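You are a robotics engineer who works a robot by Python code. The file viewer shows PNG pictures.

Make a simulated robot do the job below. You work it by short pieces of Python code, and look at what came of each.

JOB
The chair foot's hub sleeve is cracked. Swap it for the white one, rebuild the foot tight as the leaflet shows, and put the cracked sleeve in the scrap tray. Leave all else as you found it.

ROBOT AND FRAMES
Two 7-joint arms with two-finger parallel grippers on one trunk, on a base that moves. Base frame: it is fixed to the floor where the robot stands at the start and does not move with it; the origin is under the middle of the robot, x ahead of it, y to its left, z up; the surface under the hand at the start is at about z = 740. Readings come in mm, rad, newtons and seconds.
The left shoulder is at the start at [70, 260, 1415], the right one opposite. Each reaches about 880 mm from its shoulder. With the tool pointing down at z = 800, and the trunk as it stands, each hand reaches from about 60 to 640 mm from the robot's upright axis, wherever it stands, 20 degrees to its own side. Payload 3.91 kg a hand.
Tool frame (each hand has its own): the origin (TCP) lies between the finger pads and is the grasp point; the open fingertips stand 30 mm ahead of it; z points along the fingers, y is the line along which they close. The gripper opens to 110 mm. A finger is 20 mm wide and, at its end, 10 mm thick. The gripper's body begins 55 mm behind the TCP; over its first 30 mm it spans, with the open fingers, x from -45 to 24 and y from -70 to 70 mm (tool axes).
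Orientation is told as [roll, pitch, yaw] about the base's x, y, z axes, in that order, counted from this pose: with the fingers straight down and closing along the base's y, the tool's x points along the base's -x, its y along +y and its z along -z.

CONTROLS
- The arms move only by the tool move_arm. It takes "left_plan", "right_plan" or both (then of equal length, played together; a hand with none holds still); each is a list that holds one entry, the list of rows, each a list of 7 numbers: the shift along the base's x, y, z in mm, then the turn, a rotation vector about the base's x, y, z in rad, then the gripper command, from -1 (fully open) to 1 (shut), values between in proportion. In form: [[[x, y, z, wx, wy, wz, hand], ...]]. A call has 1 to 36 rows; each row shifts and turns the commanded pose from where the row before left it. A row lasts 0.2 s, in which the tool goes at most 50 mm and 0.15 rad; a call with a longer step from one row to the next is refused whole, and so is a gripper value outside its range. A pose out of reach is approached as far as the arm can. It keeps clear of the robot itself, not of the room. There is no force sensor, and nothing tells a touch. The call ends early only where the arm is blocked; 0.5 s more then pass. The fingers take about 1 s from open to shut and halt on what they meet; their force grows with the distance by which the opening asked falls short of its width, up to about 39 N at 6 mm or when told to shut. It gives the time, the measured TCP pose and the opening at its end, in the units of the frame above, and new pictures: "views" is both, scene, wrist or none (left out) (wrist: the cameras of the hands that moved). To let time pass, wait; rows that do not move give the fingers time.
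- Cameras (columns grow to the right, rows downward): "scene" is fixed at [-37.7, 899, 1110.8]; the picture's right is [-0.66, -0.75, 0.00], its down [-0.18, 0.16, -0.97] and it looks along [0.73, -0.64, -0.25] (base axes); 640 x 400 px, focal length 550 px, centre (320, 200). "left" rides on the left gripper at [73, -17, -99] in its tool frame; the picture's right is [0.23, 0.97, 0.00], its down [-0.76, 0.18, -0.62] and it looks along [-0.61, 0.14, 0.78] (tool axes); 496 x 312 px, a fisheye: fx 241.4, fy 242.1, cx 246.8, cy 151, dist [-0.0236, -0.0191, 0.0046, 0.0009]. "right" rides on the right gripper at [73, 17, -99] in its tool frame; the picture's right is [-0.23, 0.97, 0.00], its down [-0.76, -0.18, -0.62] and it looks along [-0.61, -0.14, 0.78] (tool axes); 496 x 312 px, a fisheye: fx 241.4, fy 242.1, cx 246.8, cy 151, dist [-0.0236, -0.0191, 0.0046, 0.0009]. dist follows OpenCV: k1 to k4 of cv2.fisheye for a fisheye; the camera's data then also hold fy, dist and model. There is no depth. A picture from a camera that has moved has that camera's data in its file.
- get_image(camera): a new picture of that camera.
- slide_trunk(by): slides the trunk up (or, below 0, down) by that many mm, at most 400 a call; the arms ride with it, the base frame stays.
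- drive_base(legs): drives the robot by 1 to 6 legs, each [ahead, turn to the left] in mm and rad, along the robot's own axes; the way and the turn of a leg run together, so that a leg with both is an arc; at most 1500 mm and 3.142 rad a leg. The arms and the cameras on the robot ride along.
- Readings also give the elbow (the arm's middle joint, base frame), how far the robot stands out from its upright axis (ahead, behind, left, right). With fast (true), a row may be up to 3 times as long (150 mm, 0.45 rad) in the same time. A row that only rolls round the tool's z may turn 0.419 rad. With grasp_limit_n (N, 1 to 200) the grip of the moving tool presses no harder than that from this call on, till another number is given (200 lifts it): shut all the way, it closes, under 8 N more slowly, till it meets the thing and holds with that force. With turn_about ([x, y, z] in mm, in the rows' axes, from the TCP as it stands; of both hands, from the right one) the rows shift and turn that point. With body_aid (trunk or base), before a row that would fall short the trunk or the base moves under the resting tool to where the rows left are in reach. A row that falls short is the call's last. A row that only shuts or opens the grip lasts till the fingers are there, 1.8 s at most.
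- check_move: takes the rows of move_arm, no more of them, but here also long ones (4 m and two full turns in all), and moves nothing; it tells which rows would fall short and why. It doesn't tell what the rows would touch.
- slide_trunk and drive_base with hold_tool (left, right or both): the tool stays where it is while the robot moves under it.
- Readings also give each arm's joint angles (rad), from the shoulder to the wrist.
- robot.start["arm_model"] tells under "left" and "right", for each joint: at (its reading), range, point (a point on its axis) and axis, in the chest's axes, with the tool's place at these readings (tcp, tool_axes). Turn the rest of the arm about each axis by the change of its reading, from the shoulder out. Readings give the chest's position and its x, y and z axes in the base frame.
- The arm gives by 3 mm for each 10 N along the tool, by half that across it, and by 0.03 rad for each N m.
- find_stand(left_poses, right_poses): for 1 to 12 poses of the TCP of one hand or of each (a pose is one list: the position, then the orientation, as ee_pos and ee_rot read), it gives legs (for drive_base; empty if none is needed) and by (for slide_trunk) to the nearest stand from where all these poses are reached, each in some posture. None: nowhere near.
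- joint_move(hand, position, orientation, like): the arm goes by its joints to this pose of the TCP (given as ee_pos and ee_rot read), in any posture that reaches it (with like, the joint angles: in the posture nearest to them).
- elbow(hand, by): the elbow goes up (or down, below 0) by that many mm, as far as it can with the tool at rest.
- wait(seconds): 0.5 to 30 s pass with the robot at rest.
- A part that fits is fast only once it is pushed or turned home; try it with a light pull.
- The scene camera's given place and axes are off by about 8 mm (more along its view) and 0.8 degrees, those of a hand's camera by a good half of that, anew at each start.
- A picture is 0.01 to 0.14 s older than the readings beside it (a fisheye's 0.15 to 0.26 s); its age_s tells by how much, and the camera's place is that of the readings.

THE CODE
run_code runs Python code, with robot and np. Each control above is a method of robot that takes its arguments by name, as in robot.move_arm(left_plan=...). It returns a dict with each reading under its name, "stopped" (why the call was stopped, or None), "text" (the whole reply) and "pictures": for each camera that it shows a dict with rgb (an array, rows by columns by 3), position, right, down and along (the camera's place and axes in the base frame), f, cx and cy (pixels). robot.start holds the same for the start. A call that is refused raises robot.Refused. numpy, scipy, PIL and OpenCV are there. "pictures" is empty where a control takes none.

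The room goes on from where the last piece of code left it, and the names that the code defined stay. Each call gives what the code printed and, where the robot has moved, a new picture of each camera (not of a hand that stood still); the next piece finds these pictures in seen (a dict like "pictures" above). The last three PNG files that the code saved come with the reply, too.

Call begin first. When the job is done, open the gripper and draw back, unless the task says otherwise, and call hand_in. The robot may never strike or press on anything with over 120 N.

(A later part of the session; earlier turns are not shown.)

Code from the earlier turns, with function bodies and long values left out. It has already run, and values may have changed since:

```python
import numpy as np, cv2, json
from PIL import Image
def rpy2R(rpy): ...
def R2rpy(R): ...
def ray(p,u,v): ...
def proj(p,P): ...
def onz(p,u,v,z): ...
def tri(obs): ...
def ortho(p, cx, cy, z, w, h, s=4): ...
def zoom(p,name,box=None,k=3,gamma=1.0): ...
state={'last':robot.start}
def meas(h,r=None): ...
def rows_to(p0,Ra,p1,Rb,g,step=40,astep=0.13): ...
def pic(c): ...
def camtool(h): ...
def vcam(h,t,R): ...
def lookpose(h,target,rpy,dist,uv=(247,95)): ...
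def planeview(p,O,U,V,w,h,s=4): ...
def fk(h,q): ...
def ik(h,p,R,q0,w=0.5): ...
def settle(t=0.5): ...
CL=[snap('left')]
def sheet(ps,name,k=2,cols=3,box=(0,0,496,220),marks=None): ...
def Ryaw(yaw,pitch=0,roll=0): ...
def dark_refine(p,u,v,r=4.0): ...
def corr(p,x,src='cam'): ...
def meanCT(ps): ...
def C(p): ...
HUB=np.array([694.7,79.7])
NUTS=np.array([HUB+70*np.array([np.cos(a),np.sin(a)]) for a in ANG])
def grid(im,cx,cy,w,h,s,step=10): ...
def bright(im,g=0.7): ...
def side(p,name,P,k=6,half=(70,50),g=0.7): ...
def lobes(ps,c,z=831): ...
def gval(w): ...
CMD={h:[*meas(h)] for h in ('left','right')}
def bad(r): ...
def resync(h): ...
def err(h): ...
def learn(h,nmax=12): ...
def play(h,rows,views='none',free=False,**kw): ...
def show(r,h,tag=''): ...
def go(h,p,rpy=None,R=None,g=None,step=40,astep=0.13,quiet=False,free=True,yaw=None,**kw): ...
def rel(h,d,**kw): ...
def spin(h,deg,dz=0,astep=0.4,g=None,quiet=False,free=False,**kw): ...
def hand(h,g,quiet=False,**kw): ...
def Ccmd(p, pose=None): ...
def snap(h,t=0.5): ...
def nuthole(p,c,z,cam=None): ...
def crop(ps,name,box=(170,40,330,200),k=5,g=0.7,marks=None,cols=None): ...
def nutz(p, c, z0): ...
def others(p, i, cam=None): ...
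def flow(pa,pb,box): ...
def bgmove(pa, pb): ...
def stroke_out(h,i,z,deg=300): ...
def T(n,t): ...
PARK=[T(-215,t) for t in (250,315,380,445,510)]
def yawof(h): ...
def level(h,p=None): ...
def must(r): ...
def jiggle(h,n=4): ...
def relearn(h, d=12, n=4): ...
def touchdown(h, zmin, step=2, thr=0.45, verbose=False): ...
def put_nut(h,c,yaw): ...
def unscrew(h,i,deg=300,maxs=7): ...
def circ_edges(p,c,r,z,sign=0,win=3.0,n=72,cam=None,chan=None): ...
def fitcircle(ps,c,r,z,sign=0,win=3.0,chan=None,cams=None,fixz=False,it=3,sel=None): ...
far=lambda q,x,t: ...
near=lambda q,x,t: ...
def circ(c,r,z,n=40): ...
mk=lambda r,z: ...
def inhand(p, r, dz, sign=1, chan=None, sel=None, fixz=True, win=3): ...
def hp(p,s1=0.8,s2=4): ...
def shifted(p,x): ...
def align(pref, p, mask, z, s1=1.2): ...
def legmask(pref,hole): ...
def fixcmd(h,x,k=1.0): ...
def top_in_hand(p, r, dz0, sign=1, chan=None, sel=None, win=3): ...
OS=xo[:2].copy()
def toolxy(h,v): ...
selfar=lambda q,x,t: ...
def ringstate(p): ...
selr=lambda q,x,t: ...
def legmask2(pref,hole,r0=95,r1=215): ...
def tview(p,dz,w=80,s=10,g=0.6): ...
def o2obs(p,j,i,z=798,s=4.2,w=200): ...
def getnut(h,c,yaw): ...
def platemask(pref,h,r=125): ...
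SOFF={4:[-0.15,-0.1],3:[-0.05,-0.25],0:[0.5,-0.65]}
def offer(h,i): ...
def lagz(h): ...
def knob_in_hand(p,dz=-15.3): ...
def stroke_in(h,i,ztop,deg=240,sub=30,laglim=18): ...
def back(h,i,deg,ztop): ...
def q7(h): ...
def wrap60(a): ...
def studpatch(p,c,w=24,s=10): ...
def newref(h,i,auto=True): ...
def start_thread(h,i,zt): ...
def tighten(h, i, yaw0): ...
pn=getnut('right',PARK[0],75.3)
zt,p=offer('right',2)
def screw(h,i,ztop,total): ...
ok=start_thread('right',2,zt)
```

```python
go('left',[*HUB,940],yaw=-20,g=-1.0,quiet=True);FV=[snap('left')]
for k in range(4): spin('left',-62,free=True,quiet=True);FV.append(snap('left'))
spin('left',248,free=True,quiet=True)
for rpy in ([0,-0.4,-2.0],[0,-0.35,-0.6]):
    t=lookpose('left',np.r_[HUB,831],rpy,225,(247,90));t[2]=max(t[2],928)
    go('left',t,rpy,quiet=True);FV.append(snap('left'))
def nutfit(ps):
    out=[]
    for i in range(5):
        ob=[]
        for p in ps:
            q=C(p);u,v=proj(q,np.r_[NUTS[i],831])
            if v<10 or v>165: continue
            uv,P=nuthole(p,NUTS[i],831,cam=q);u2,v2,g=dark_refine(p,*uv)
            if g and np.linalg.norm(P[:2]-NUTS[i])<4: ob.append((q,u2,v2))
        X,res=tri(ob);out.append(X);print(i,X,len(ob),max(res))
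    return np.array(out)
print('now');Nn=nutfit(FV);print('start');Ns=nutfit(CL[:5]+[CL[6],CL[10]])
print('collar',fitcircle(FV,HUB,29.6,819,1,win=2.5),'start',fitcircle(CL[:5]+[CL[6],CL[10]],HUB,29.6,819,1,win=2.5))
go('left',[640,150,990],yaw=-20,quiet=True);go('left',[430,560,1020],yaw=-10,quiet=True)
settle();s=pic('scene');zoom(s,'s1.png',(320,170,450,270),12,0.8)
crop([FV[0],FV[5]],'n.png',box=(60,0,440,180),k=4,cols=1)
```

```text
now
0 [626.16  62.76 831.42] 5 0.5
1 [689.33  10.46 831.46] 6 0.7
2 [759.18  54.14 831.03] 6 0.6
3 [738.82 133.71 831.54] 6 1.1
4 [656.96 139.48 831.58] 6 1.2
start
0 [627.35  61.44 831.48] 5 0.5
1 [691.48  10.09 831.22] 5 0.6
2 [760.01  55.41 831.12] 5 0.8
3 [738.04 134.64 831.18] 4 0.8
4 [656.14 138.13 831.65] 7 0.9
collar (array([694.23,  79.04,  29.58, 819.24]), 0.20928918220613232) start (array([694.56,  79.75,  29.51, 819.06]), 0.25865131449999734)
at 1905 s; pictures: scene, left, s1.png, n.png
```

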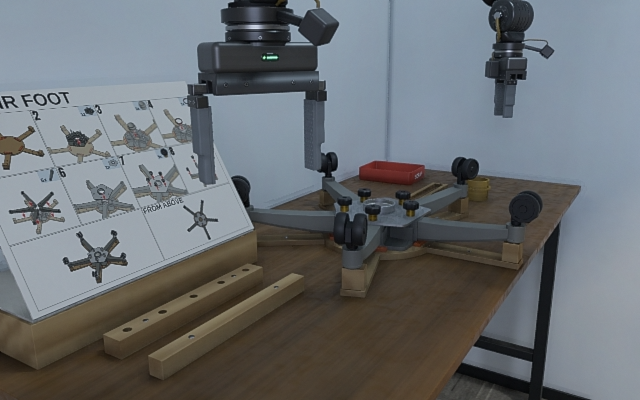

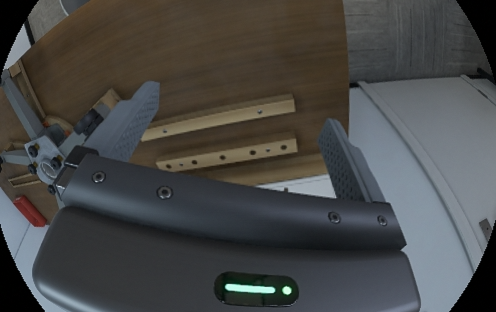

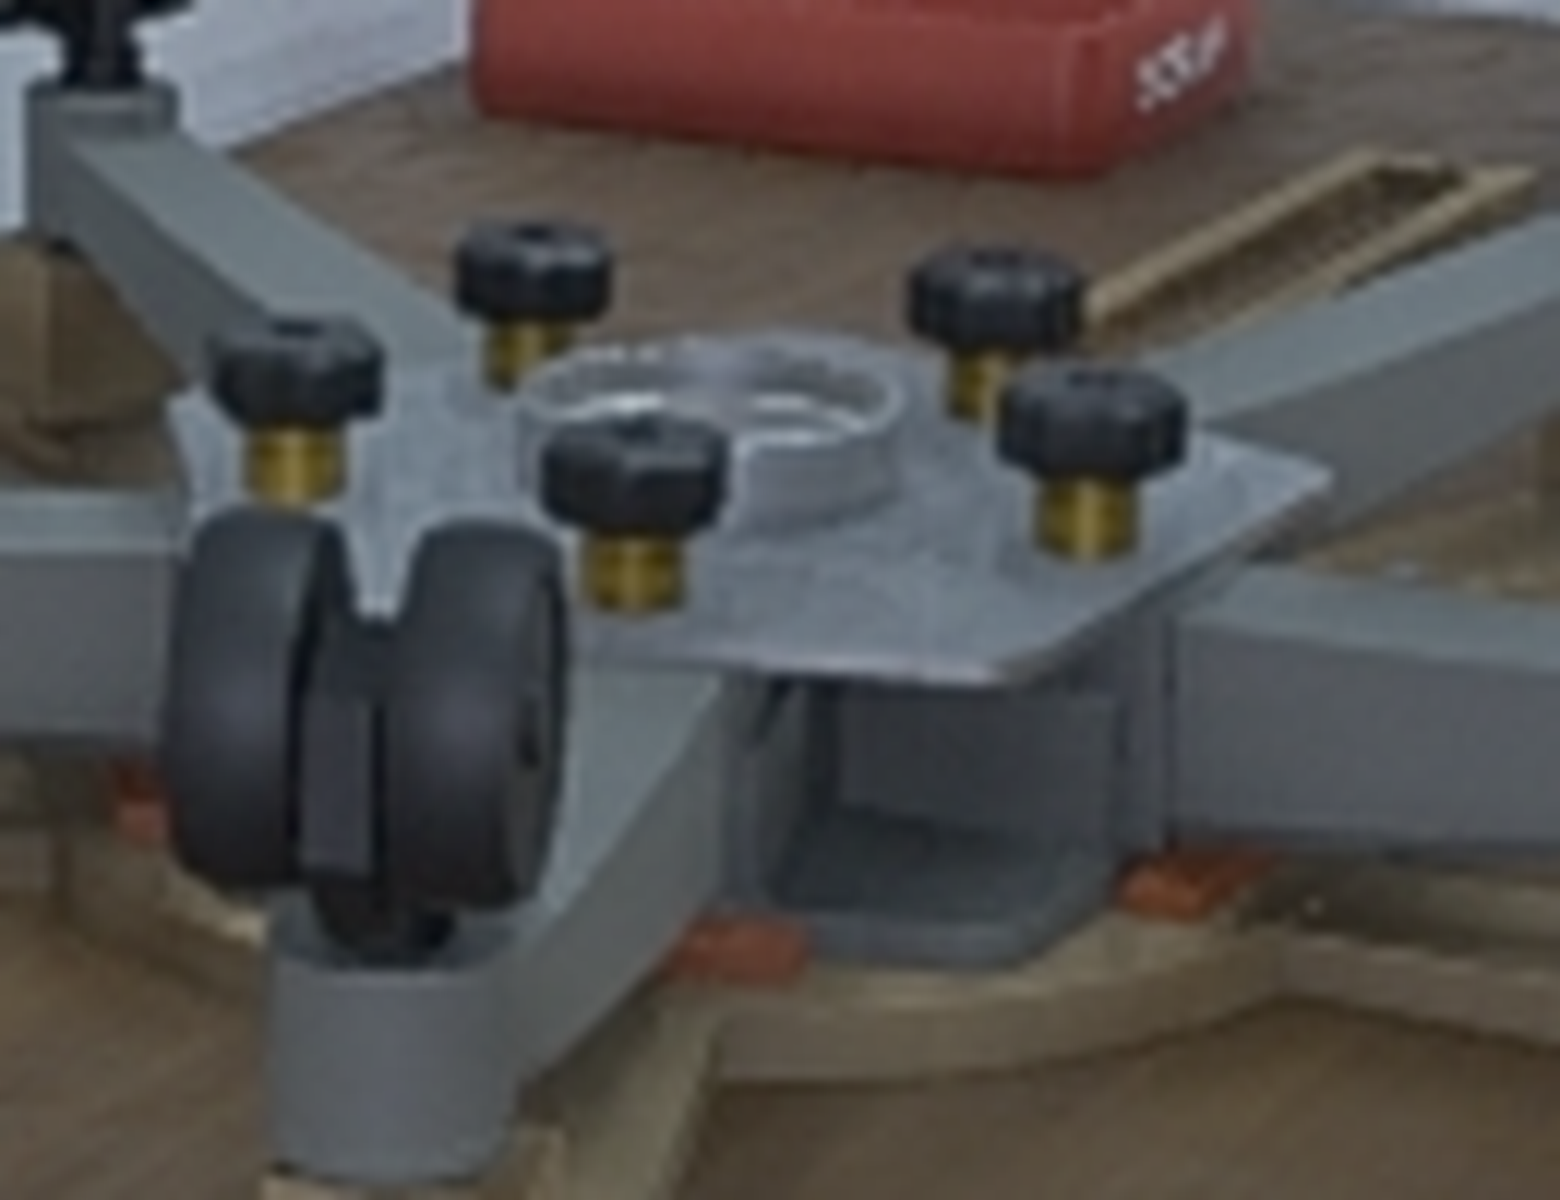

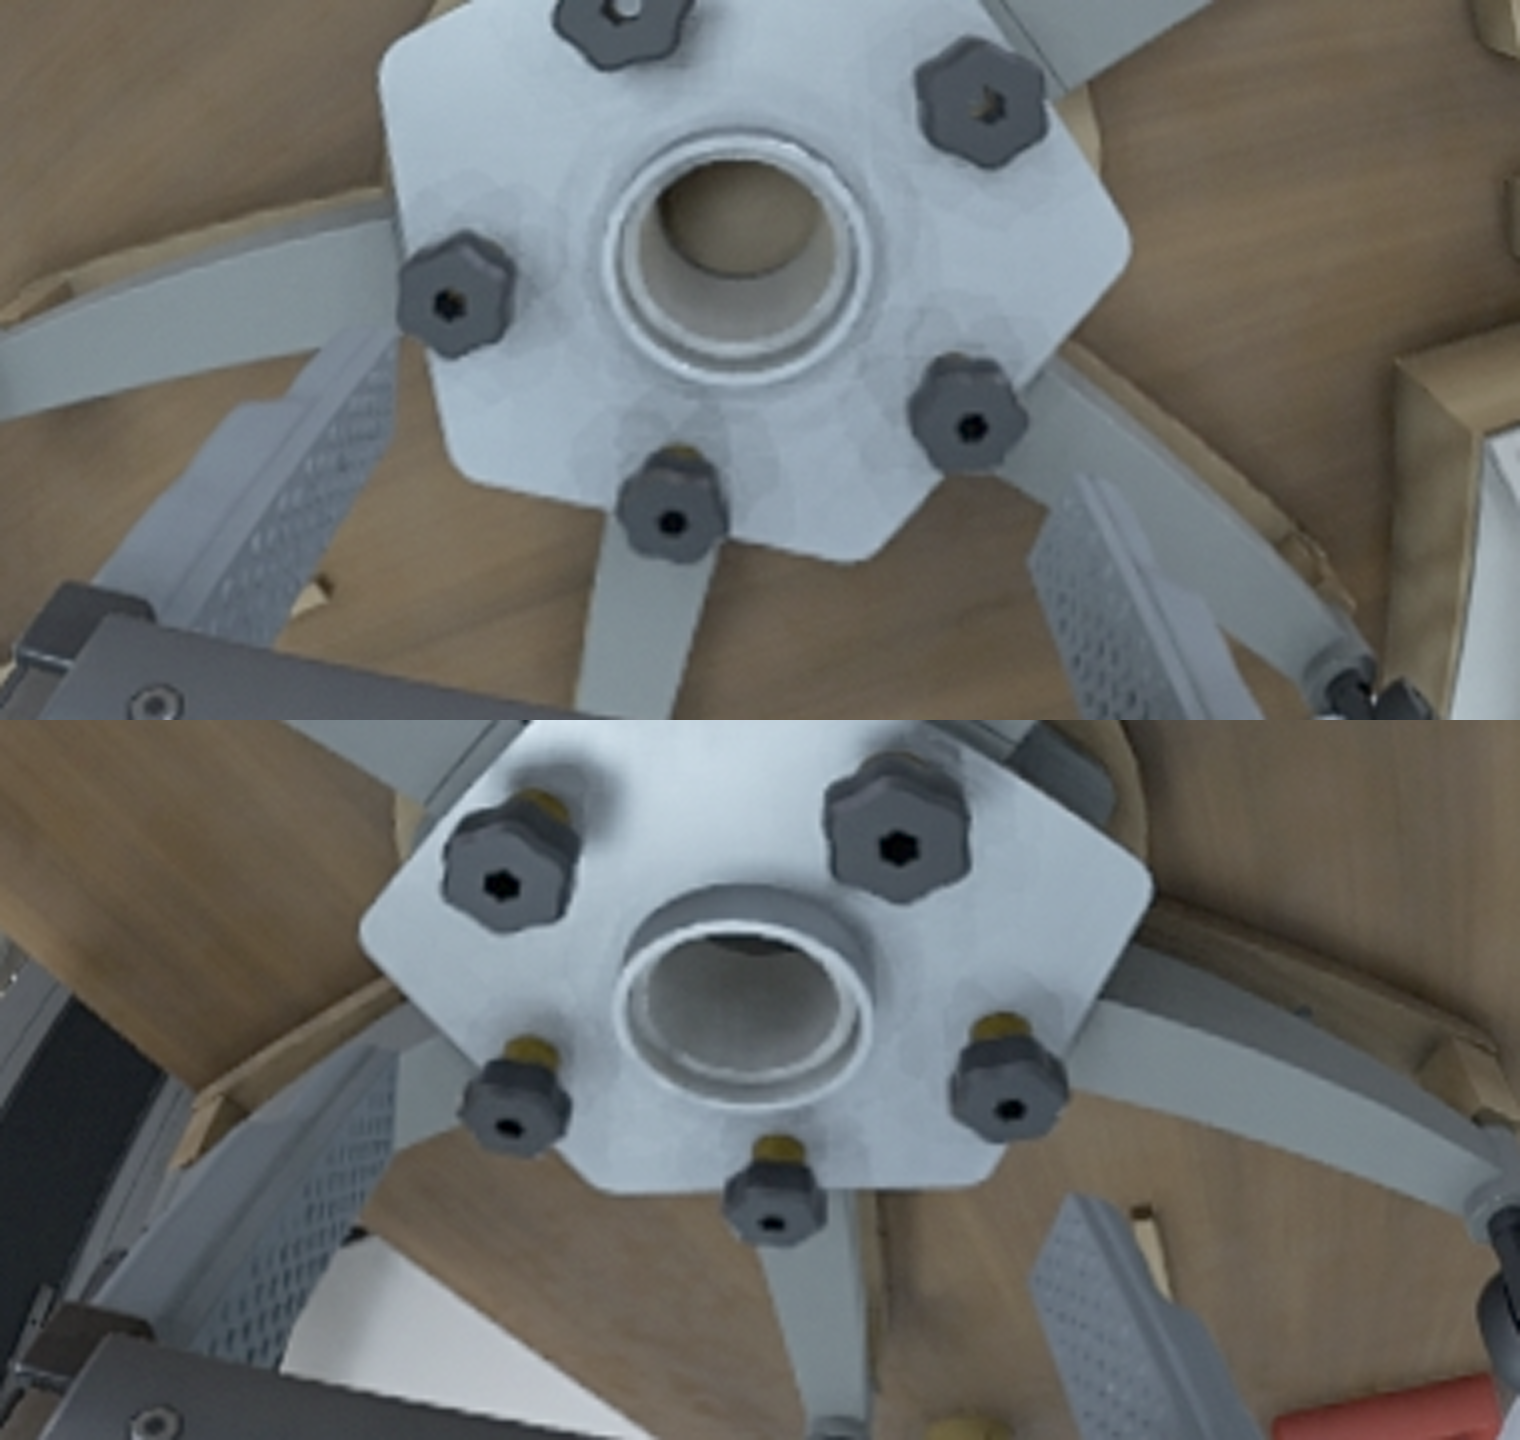

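```python
go('left',[430,400,1020],yaw=0,quiet=True)
go('right',[760,-340,1000],[0,-0.25,0.4],g=-1.0);TV=[snap('right')]
go('right',[850,-290,1000],[0,-0.3,-0.2]);TV.append(snap('right'))
ims=[grid(bright(ortho(C(p),1040,-380,780,320,320,2.8)),1040,-380,320,320,2.8,20) for p in TV]
Image.fromarray(np.hstack(ims)).save('o1.png')
for pitch in (0,-0.5,-0.8):
    print(pitch,robot.find_stand(right_poses=[[1030,-385,815,0,pitch,0.0],[1030,-385,880,0,pitch,0.0]])['text'])
```

```text
right t1908.7 cmd[ 759.87 -340.06  999.99] yaw 22.9 err[-1.47 -0.64 -0.09] mrad[-1. -3. -2.] open 109.7 q7 2.053
right t1910.7 cmd[ 849.93 -289.89 1000.01] yaw -11.5 err[-0.73  1.19  0.09] mrad[ 2.  4. -3.] open 109.7 q7 2.737
0 legs: [[0.0, -0.785], [212.1, 0.0], [0.0, 0.785]]
by: -200.0
-0.5 legs: [[0.0, -0.785], [106.1, 0.0], [0.0, 0.785]]
by: -200.0
-0.8 legs: [[0.0, -0.785], [106.1, 0.0], [0.0, 0.785]]
by: -200.0
at 1911 s; pictures: scene, right, left, o1.png
```

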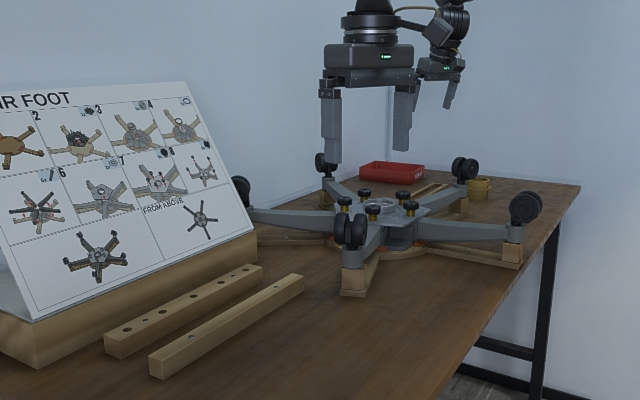

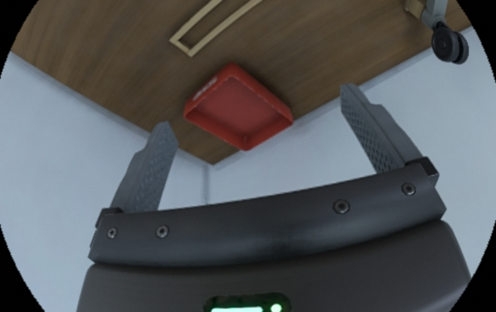

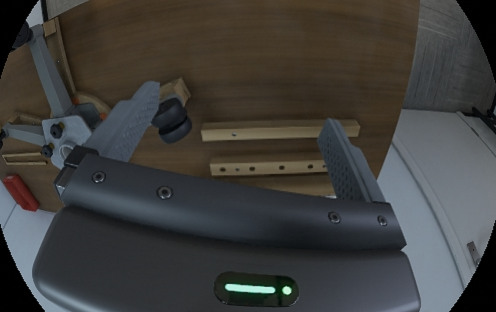

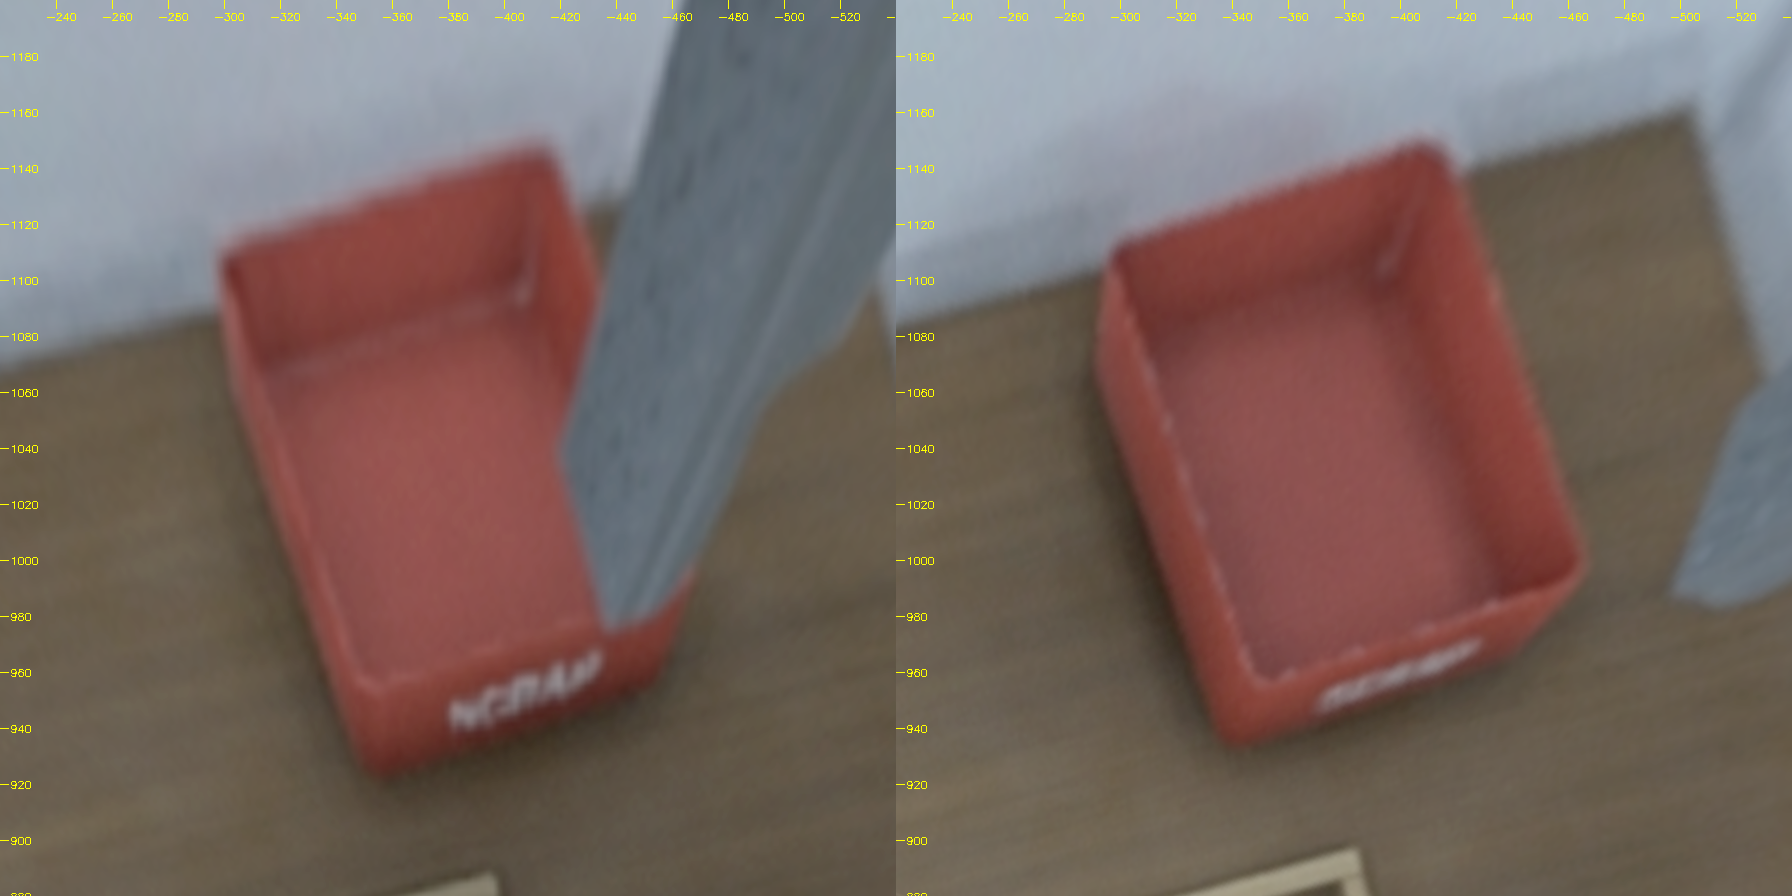

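```python
go('right',[780,-320,1040],[0,-0.4,0.1],quiet=True)
r=robot.slide_trunk(by=-150);state['last']=r;settle();resync('left');resync('right');print(state['last']['text'])
PIT=-0.8;YW=0.05
Rt=rpy2R([0,PIT,YW]);fw=np.array([np.cos(YW),np.sin(YW)])
DROP=np.array([1027,-390.5])
def tcp_for(c,dz=0): return np.r_[np.array(c)-13.6*fw,803.8+dz]
rows=rows_to(*CMD['right'],tcp_for(OS,60),Rt,-1,1000,5)+[[0,0,-60,0,0,0,-1],[0,0,75,0,0,0,-1],[*(DROP-OS),0,0,0,0,-1],[0,0,-75,0,0,0,-1]]
print(robot.check_move(right_plan=[[[float(x) for x in r_] for r_ in rows]])['text'])
```

```text
time: 1914.9
left_ee_pos: [431.5, 399.5, 868.7]
left_ee_rot: [0.002, 0.002, -0.001]
left_opening: 109.9
left_joint angles: [1.422, 1.005, -1.976, 2.274, -1.204, -0.394, 2.491]
left_elbow: [327.1, 593.5, 1221.3]
right_ee_pos: [778.7, -318.5, 888.7]
right_ee_rot: [0.003, -0.4, 0.096]
right_opening: 109.7
right_joint angles: [1.391, 1.189, -1.85, 2.032, -0.934, -0.579, 2.461]
right_elbow: [606.0, -540.7, 1226.3]
trunk travel left (down, up): [-775.0, 165.0]
robot x, y, heading: [205.2, -34.8, 0.289]
stands out: [496.0, 284.0, 638.0, 675.0]
chest position: [208.8, -33.1, 1265.5]
chest axes: [[0.9582, 0.2861, 0.0], [-0.2861, 0.9582, 0.0], [0.0, 0.0, 1.0]]
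every row is in reach
at 1915 s; pictures: scene, right, left
```

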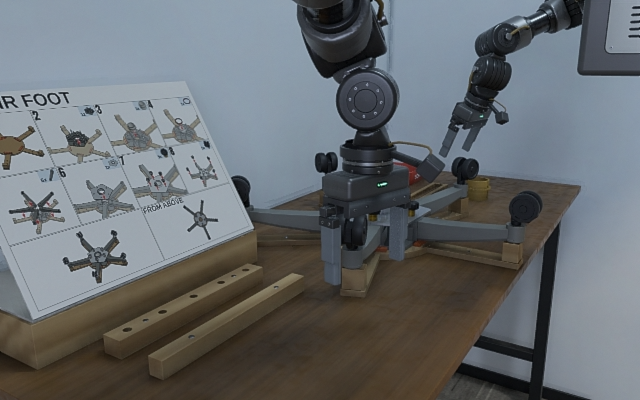

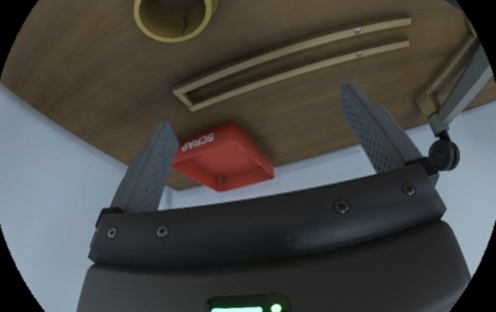

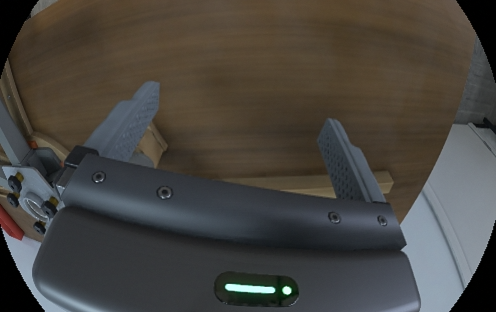

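```python
print(OS, DROP, HUB)
print(meas('right'))
print(CMD['right'])
print(tcp_for(OS,60), tcp_for(OS), tcp_for(DROP,3))
print(Rt)
p=pic('right'); s=pic('scene')
from PIL import Image
Image.fromarray(p['rgb']).resize((992,624)).save('r.png')
Image.fromarray(s['rgb']).resize((1280,800)).save('s.png')
```

```text
[ 743.8  -363.87] [1027.  -390.5] [694.7  79.7]
(array([ 778.7, -318.5,  888.7]), array([[-0.92, -0.1 ,  0.39],
       [-0.09,  1.  ,  0.04],
       [-0.39,  0.  , -0.92]]))
[array([ 778.7, -318.5,  888.7]), array([[-0.92, -0.1 ,  0.39],
       [-0.09,  1.  ,  0.04],
       [-0.39,  0.  , -0.92]])]
[ 730.21 -364.55  863.8 ] [ 730.21 -364.55  803.8 ] [1013.42 -391.18  806.8 ]
[[-0.7  -0.05  0.72]
 [-0.03  1.    0.04]
 [-0.72  0.   -0.7 ]]
at 1915 s; pictures: r.png, s.png
```

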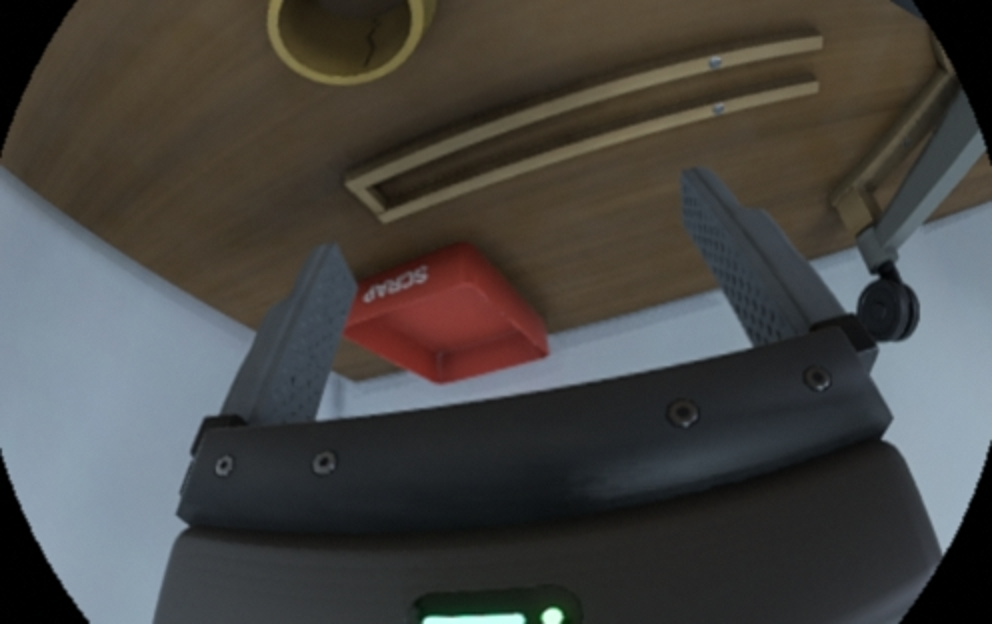

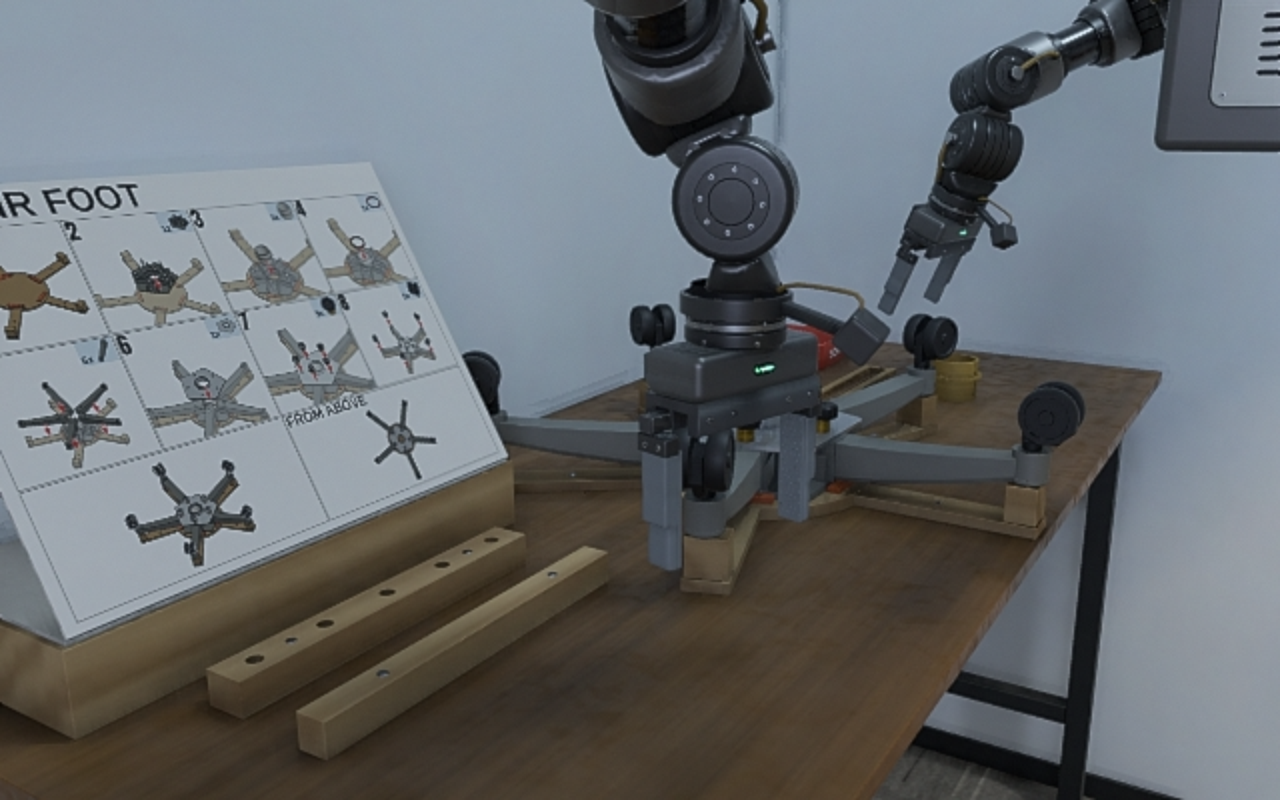

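```python
r=must(go('right',tcp_for(OS,70),R=Rt,g=gval(84),step=25))
relearn('right')
r=must(go('right',tcp_for(OS,50),R=Rt,step=15))
p=snap('right')
print(meas('right'), err('right'))
from PIL import ImageDraw
try:
    print(fitcircle([p],OS,24.65,791.8,1,fixz=True))
except Exception as e:
    print('fit',e)
Image.fromarray(p['rgb']).resize((992,624)).save('r.png')
```

```text
right t1916.3 cmd[ 729.91 -364.82  874.75] yaw 3.0 err[-0.31 -0.28  0.95] mrad[-1. -1.  0.] open 83.9 q7 1.511
relearn [ 1.12 -0.18  0.15] [ 0. -1.  1.]
right t1921.8 cmd[ 730.06 -364.63  853.68] yaw 2.9 err[-1.26 -0.67 -0.98] mrad[-1. -2.  3.] open 83.9 q7 1.47
(array([ 729. , -365.4,  852.5]), array([[-0.69, -0.05,  0.72],
       [-0.04,  1.  ,  0.04],
       [-0.72,  0.  , -0.7 ]])) (array([-1.06, -0.77, -1.18]), array([ 0., -0.,  0.]))
(array([ 742.13, -364.76,   24.59,  791.8 ]), 0.016471464309162097)
at 1922 s; pictures: scene, right, r.png
```

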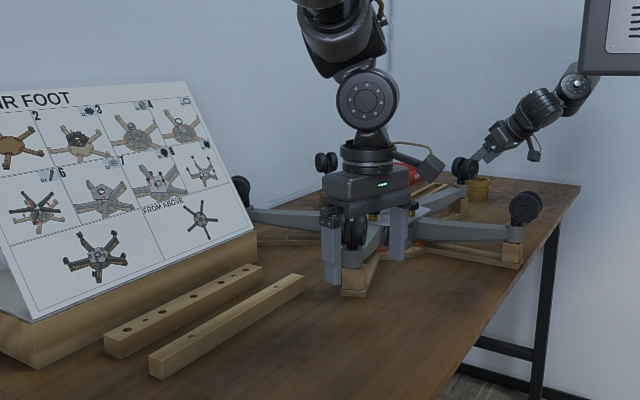

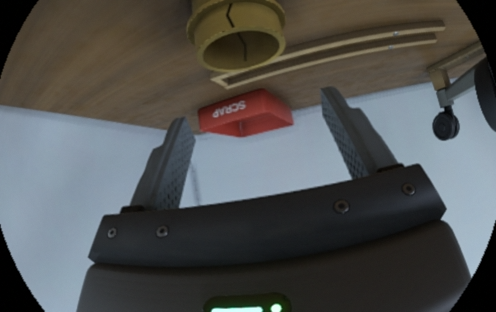

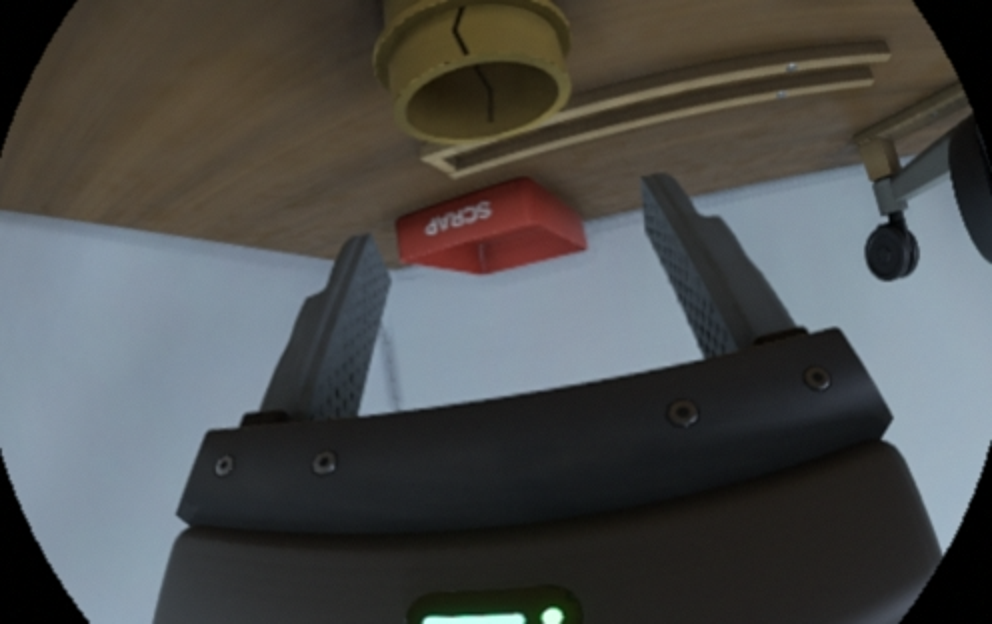

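```python
OS2=np.array([742.6,-364.4])
r=must(go('right',tcp_for(OS2,20)+[0.8,0.6,1],R=Rt,step=12))
r=must(go('right',tcp_for(OS2,0)+[0.8,0.6,1],R=Rt,step=7))
print(meas('right')[0], err('right'))
p0=snap('right')
r=hand('right',1,grasp_limit_n=25)
p=snap('right')
print(meas('right')[0], err('right'))
Image.fromarray(np.vstack([p0['rgb'],p['rgb']])).resize((992,1248)).save('r.png')
```

```text
right t1923.2 cmd[ 729.88 -364.55  824.8 ] yaw 2.9 err[ 0.52 -0.65  0.  ] mrad[-1. -4.  1.] open 83.9 q7 1.454
right t1924.2 cmd[ 729.82 -364.5   804.82] yaw 2.9 err[ 0.08 -0.2   0.18] mrad[-1. -4.  1.] open 83.9 q7 1.452
[ 729.9 -364.7  805. ] (array([ 0.08, -0.2 ,  0.18]), array([-0., -0.,  0.]))
right t1926.2 cmd[ 729.82 -364.5   804.82] yaw 2.9 err[ 0.68 -0.7   0.08] mrad[-1. -1.  1.] open 55.3 q7 1.457
[ 730.5 -365.2  804.9] (array([ 0.68, -0.7 ,  0.08]), array([-0., -0.,  0.]))
at 1927 s; pictures: scene, right, r.png
```

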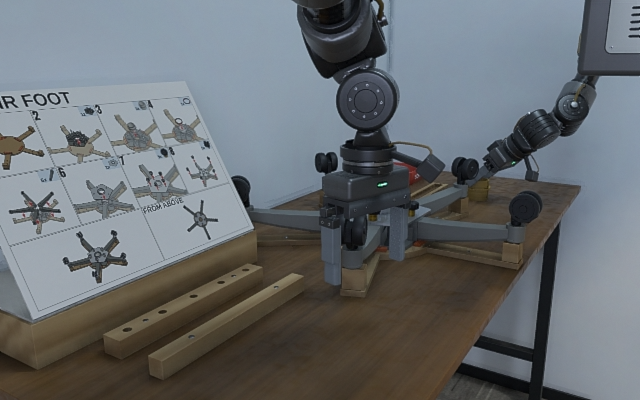

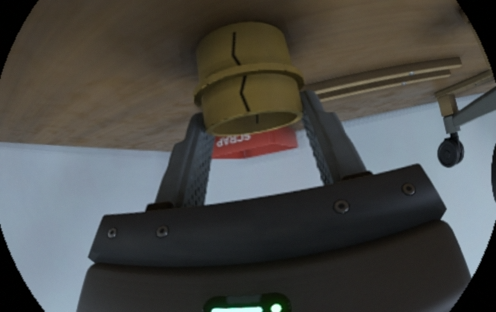

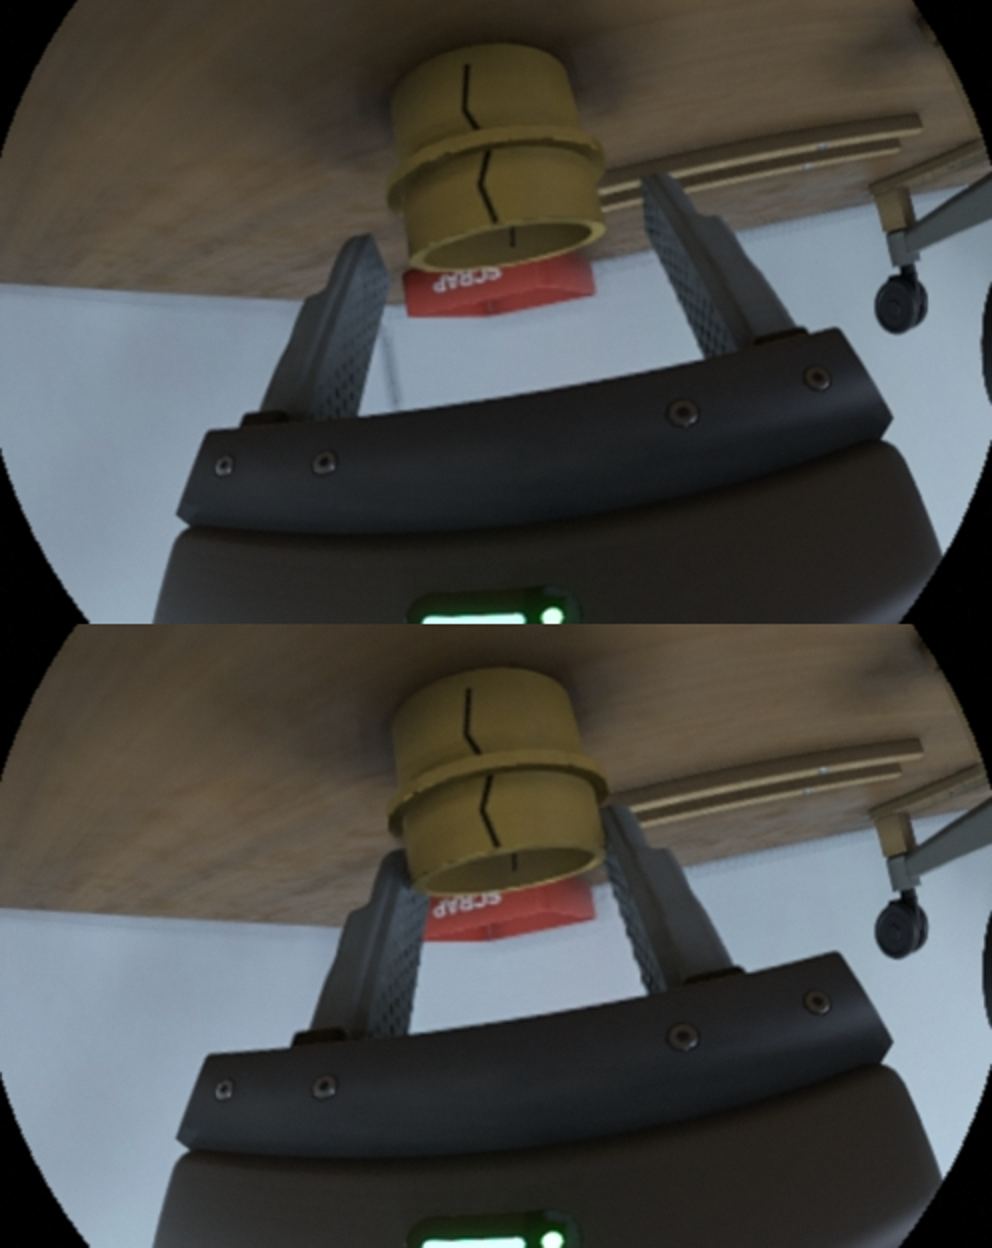

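```python
r=must(go('right',tcp_for(OS2,15)+[0.8,0.6,1],R=Rt,step=5))
p0=snap('right')
r=must(go('right',tcp_for(OS2,80),R=Rt,step=14))
p=snap('right')
print(meas('right')[0], err('right'))
Image.fromarray(np.vstack([p0['rgb'],p['rgb']])).resize((992,1248)).save('r.png')
```

```text
right t1927.6 cmd[ 729.91 -364.46  819.81] yaw 2.9 err[0.99 0.16 0.09] mrad[-3. -1.  0.] open 55.3 q7 1.452
right t1929.5 cmd[ 728.97 -365.04  883.73] yaw 2.9 err[-0.47  0.44 -0.73] mrad[-1. -0.  1.] open 55.3 q7 1.518
[ 728.3 -364.8  882.7] (array([-0.67,  0.24, -1.03]), array([-0., -0.,  0.]))
at 1930 s; pictures: scene, right, r.png
```

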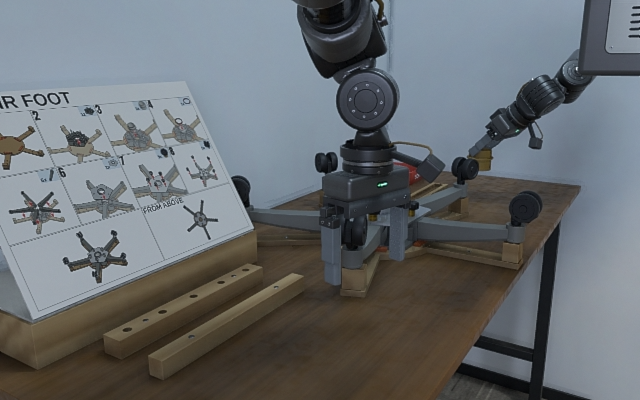

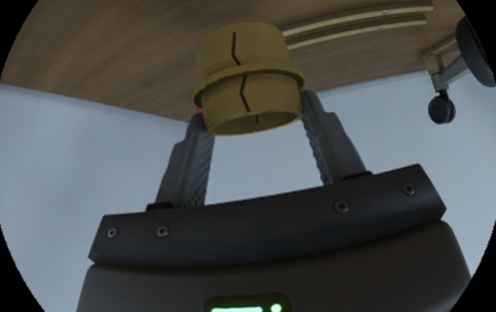

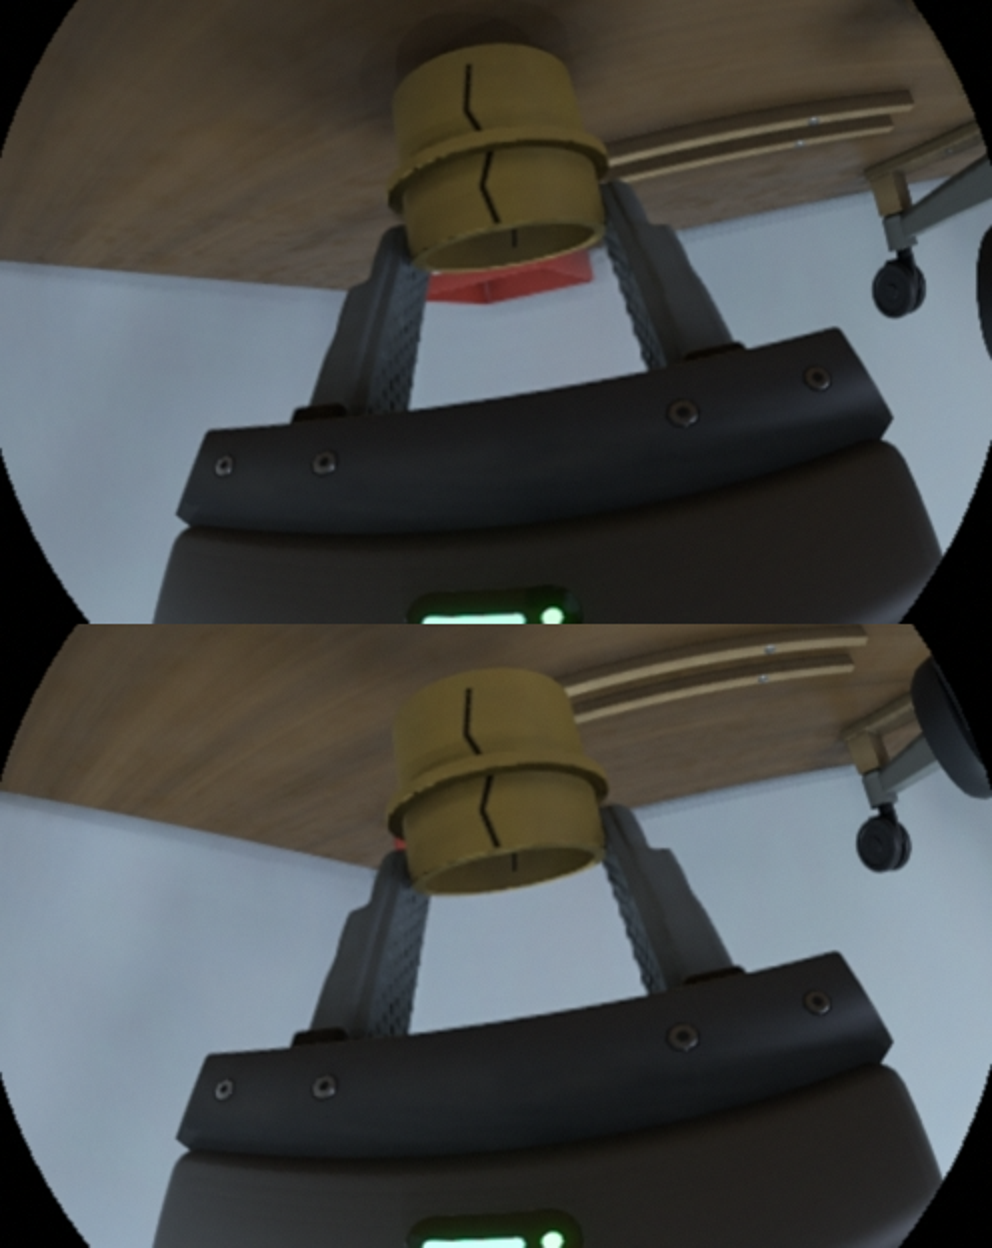

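```python
r=must(go('right',tcp_for((OS2+DROP)/2,80),R=Rt,step=22))
print(r.get('elbow', None) if hasattr(r,'get') else None)
r=must(go('right',tcp_for(DROP,75),R=Rt,step=18))
p=snap('right')
print(meas('right')[0], err('right'))
im=Image.fromarray(p['rgb']).resize((1488,936),Image.BICUBIC); d=ImageDraw.Draw(im)
c=C(p)
cs=[(953,-350),(993,-468),(1152,-415),(1112,-295)]
for i in range(4):
    a=np.array(cs[i]);b=np.array(cs[(i+1)%4])
    for t in np.linspace(0,1,12):
        u=np.ravel(proj(c,np.array([*(a+(b-a)*t),780.])))*3+1
        d.ellipse([u[0]-2,u[1]-2,u[0]+2,u[1]+2],fill=(0,255,0))
for t in np.linspace(0,6.28,30):
    u=np.ravel(proj(c,np.array([DROP[0]+29*np.cos(t),DROP[1]+29*np.sin(t),743.])))*3+1
    d.ellipse([u[0]-2,u[1]-2,u[0]+2,u[1]+2],fill=(0,255,255))
im.save('r.png')
```

```text
right t1931.8 cmd[ 871.15 -378.06  883.77] yaw 2.9 err[-0.75  0.76 -0.37] mrad[ 0. -0.  2.] open 55.3 q7 1.89
None
right t1933.9 cmd[1013.28 -391.16  878.78] yaw 2.9 err[-1.48  0.16 -0.28] mrad[-1. -1.  3.] open 55.3 q7 1.874
[1013.4 -389.6  879.1] (array([0.12, 1.56, 0.32]), array([-0., -0.,  0.]))
at 1934 s; pictures: scene, right, r.png
```

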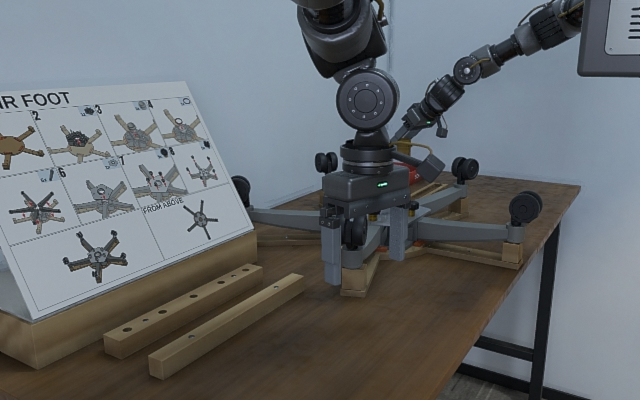

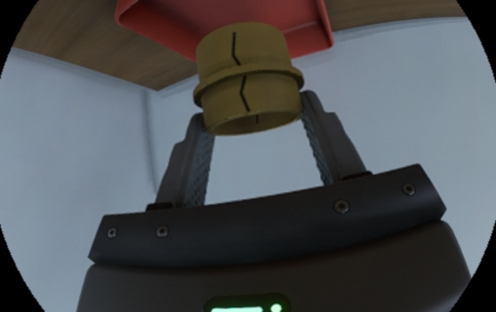

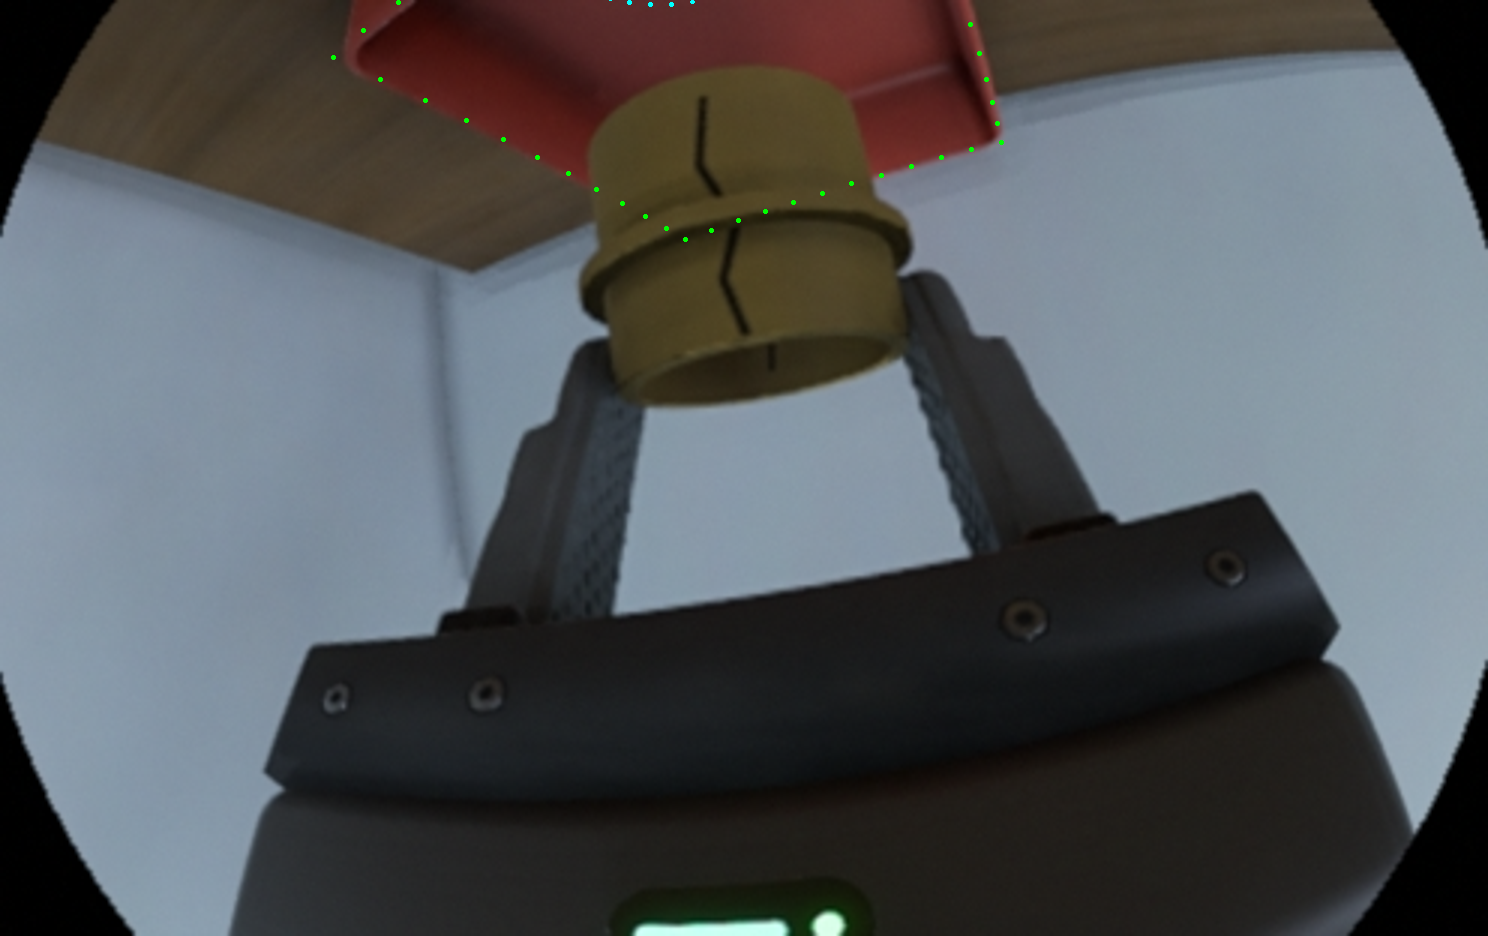

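```python
r=must(go('right',tcp_for(DROP,35),R=Rt,step=12))
p0=snap('right')
r=must(go('right',tcp_for(DROP,14),R=Rt,step=6))
p1=snap('right')
print(meas('right')[0], err('right'))
Image.fromarray(np.vstack([p0['rgb'],p1['rgb']])).resize((992,1248),Image.BICUBIC).save('r.png')
```

```text
right t1935.5 cmd[1013.42 -391.14  838.75] yaw 2.9 err[ 0.08  0.44 -0.55] mrad[-1. -1.  3.] open 55.3 q7 1.855
right t1937.3 cmd[1013.5  -391.21  817.74] yaw 2.9 err[ 0.9  -0.29 -0.64] mrad[-1. -1.  3.] open 55.3 q7 1.845
[1014.3 -391.3  817. ] (array([ 0.8 , -0.09, -0.74]), array([-0., -0.,  0.]))
at 1938 s; pictures: scene, right, r.png
```

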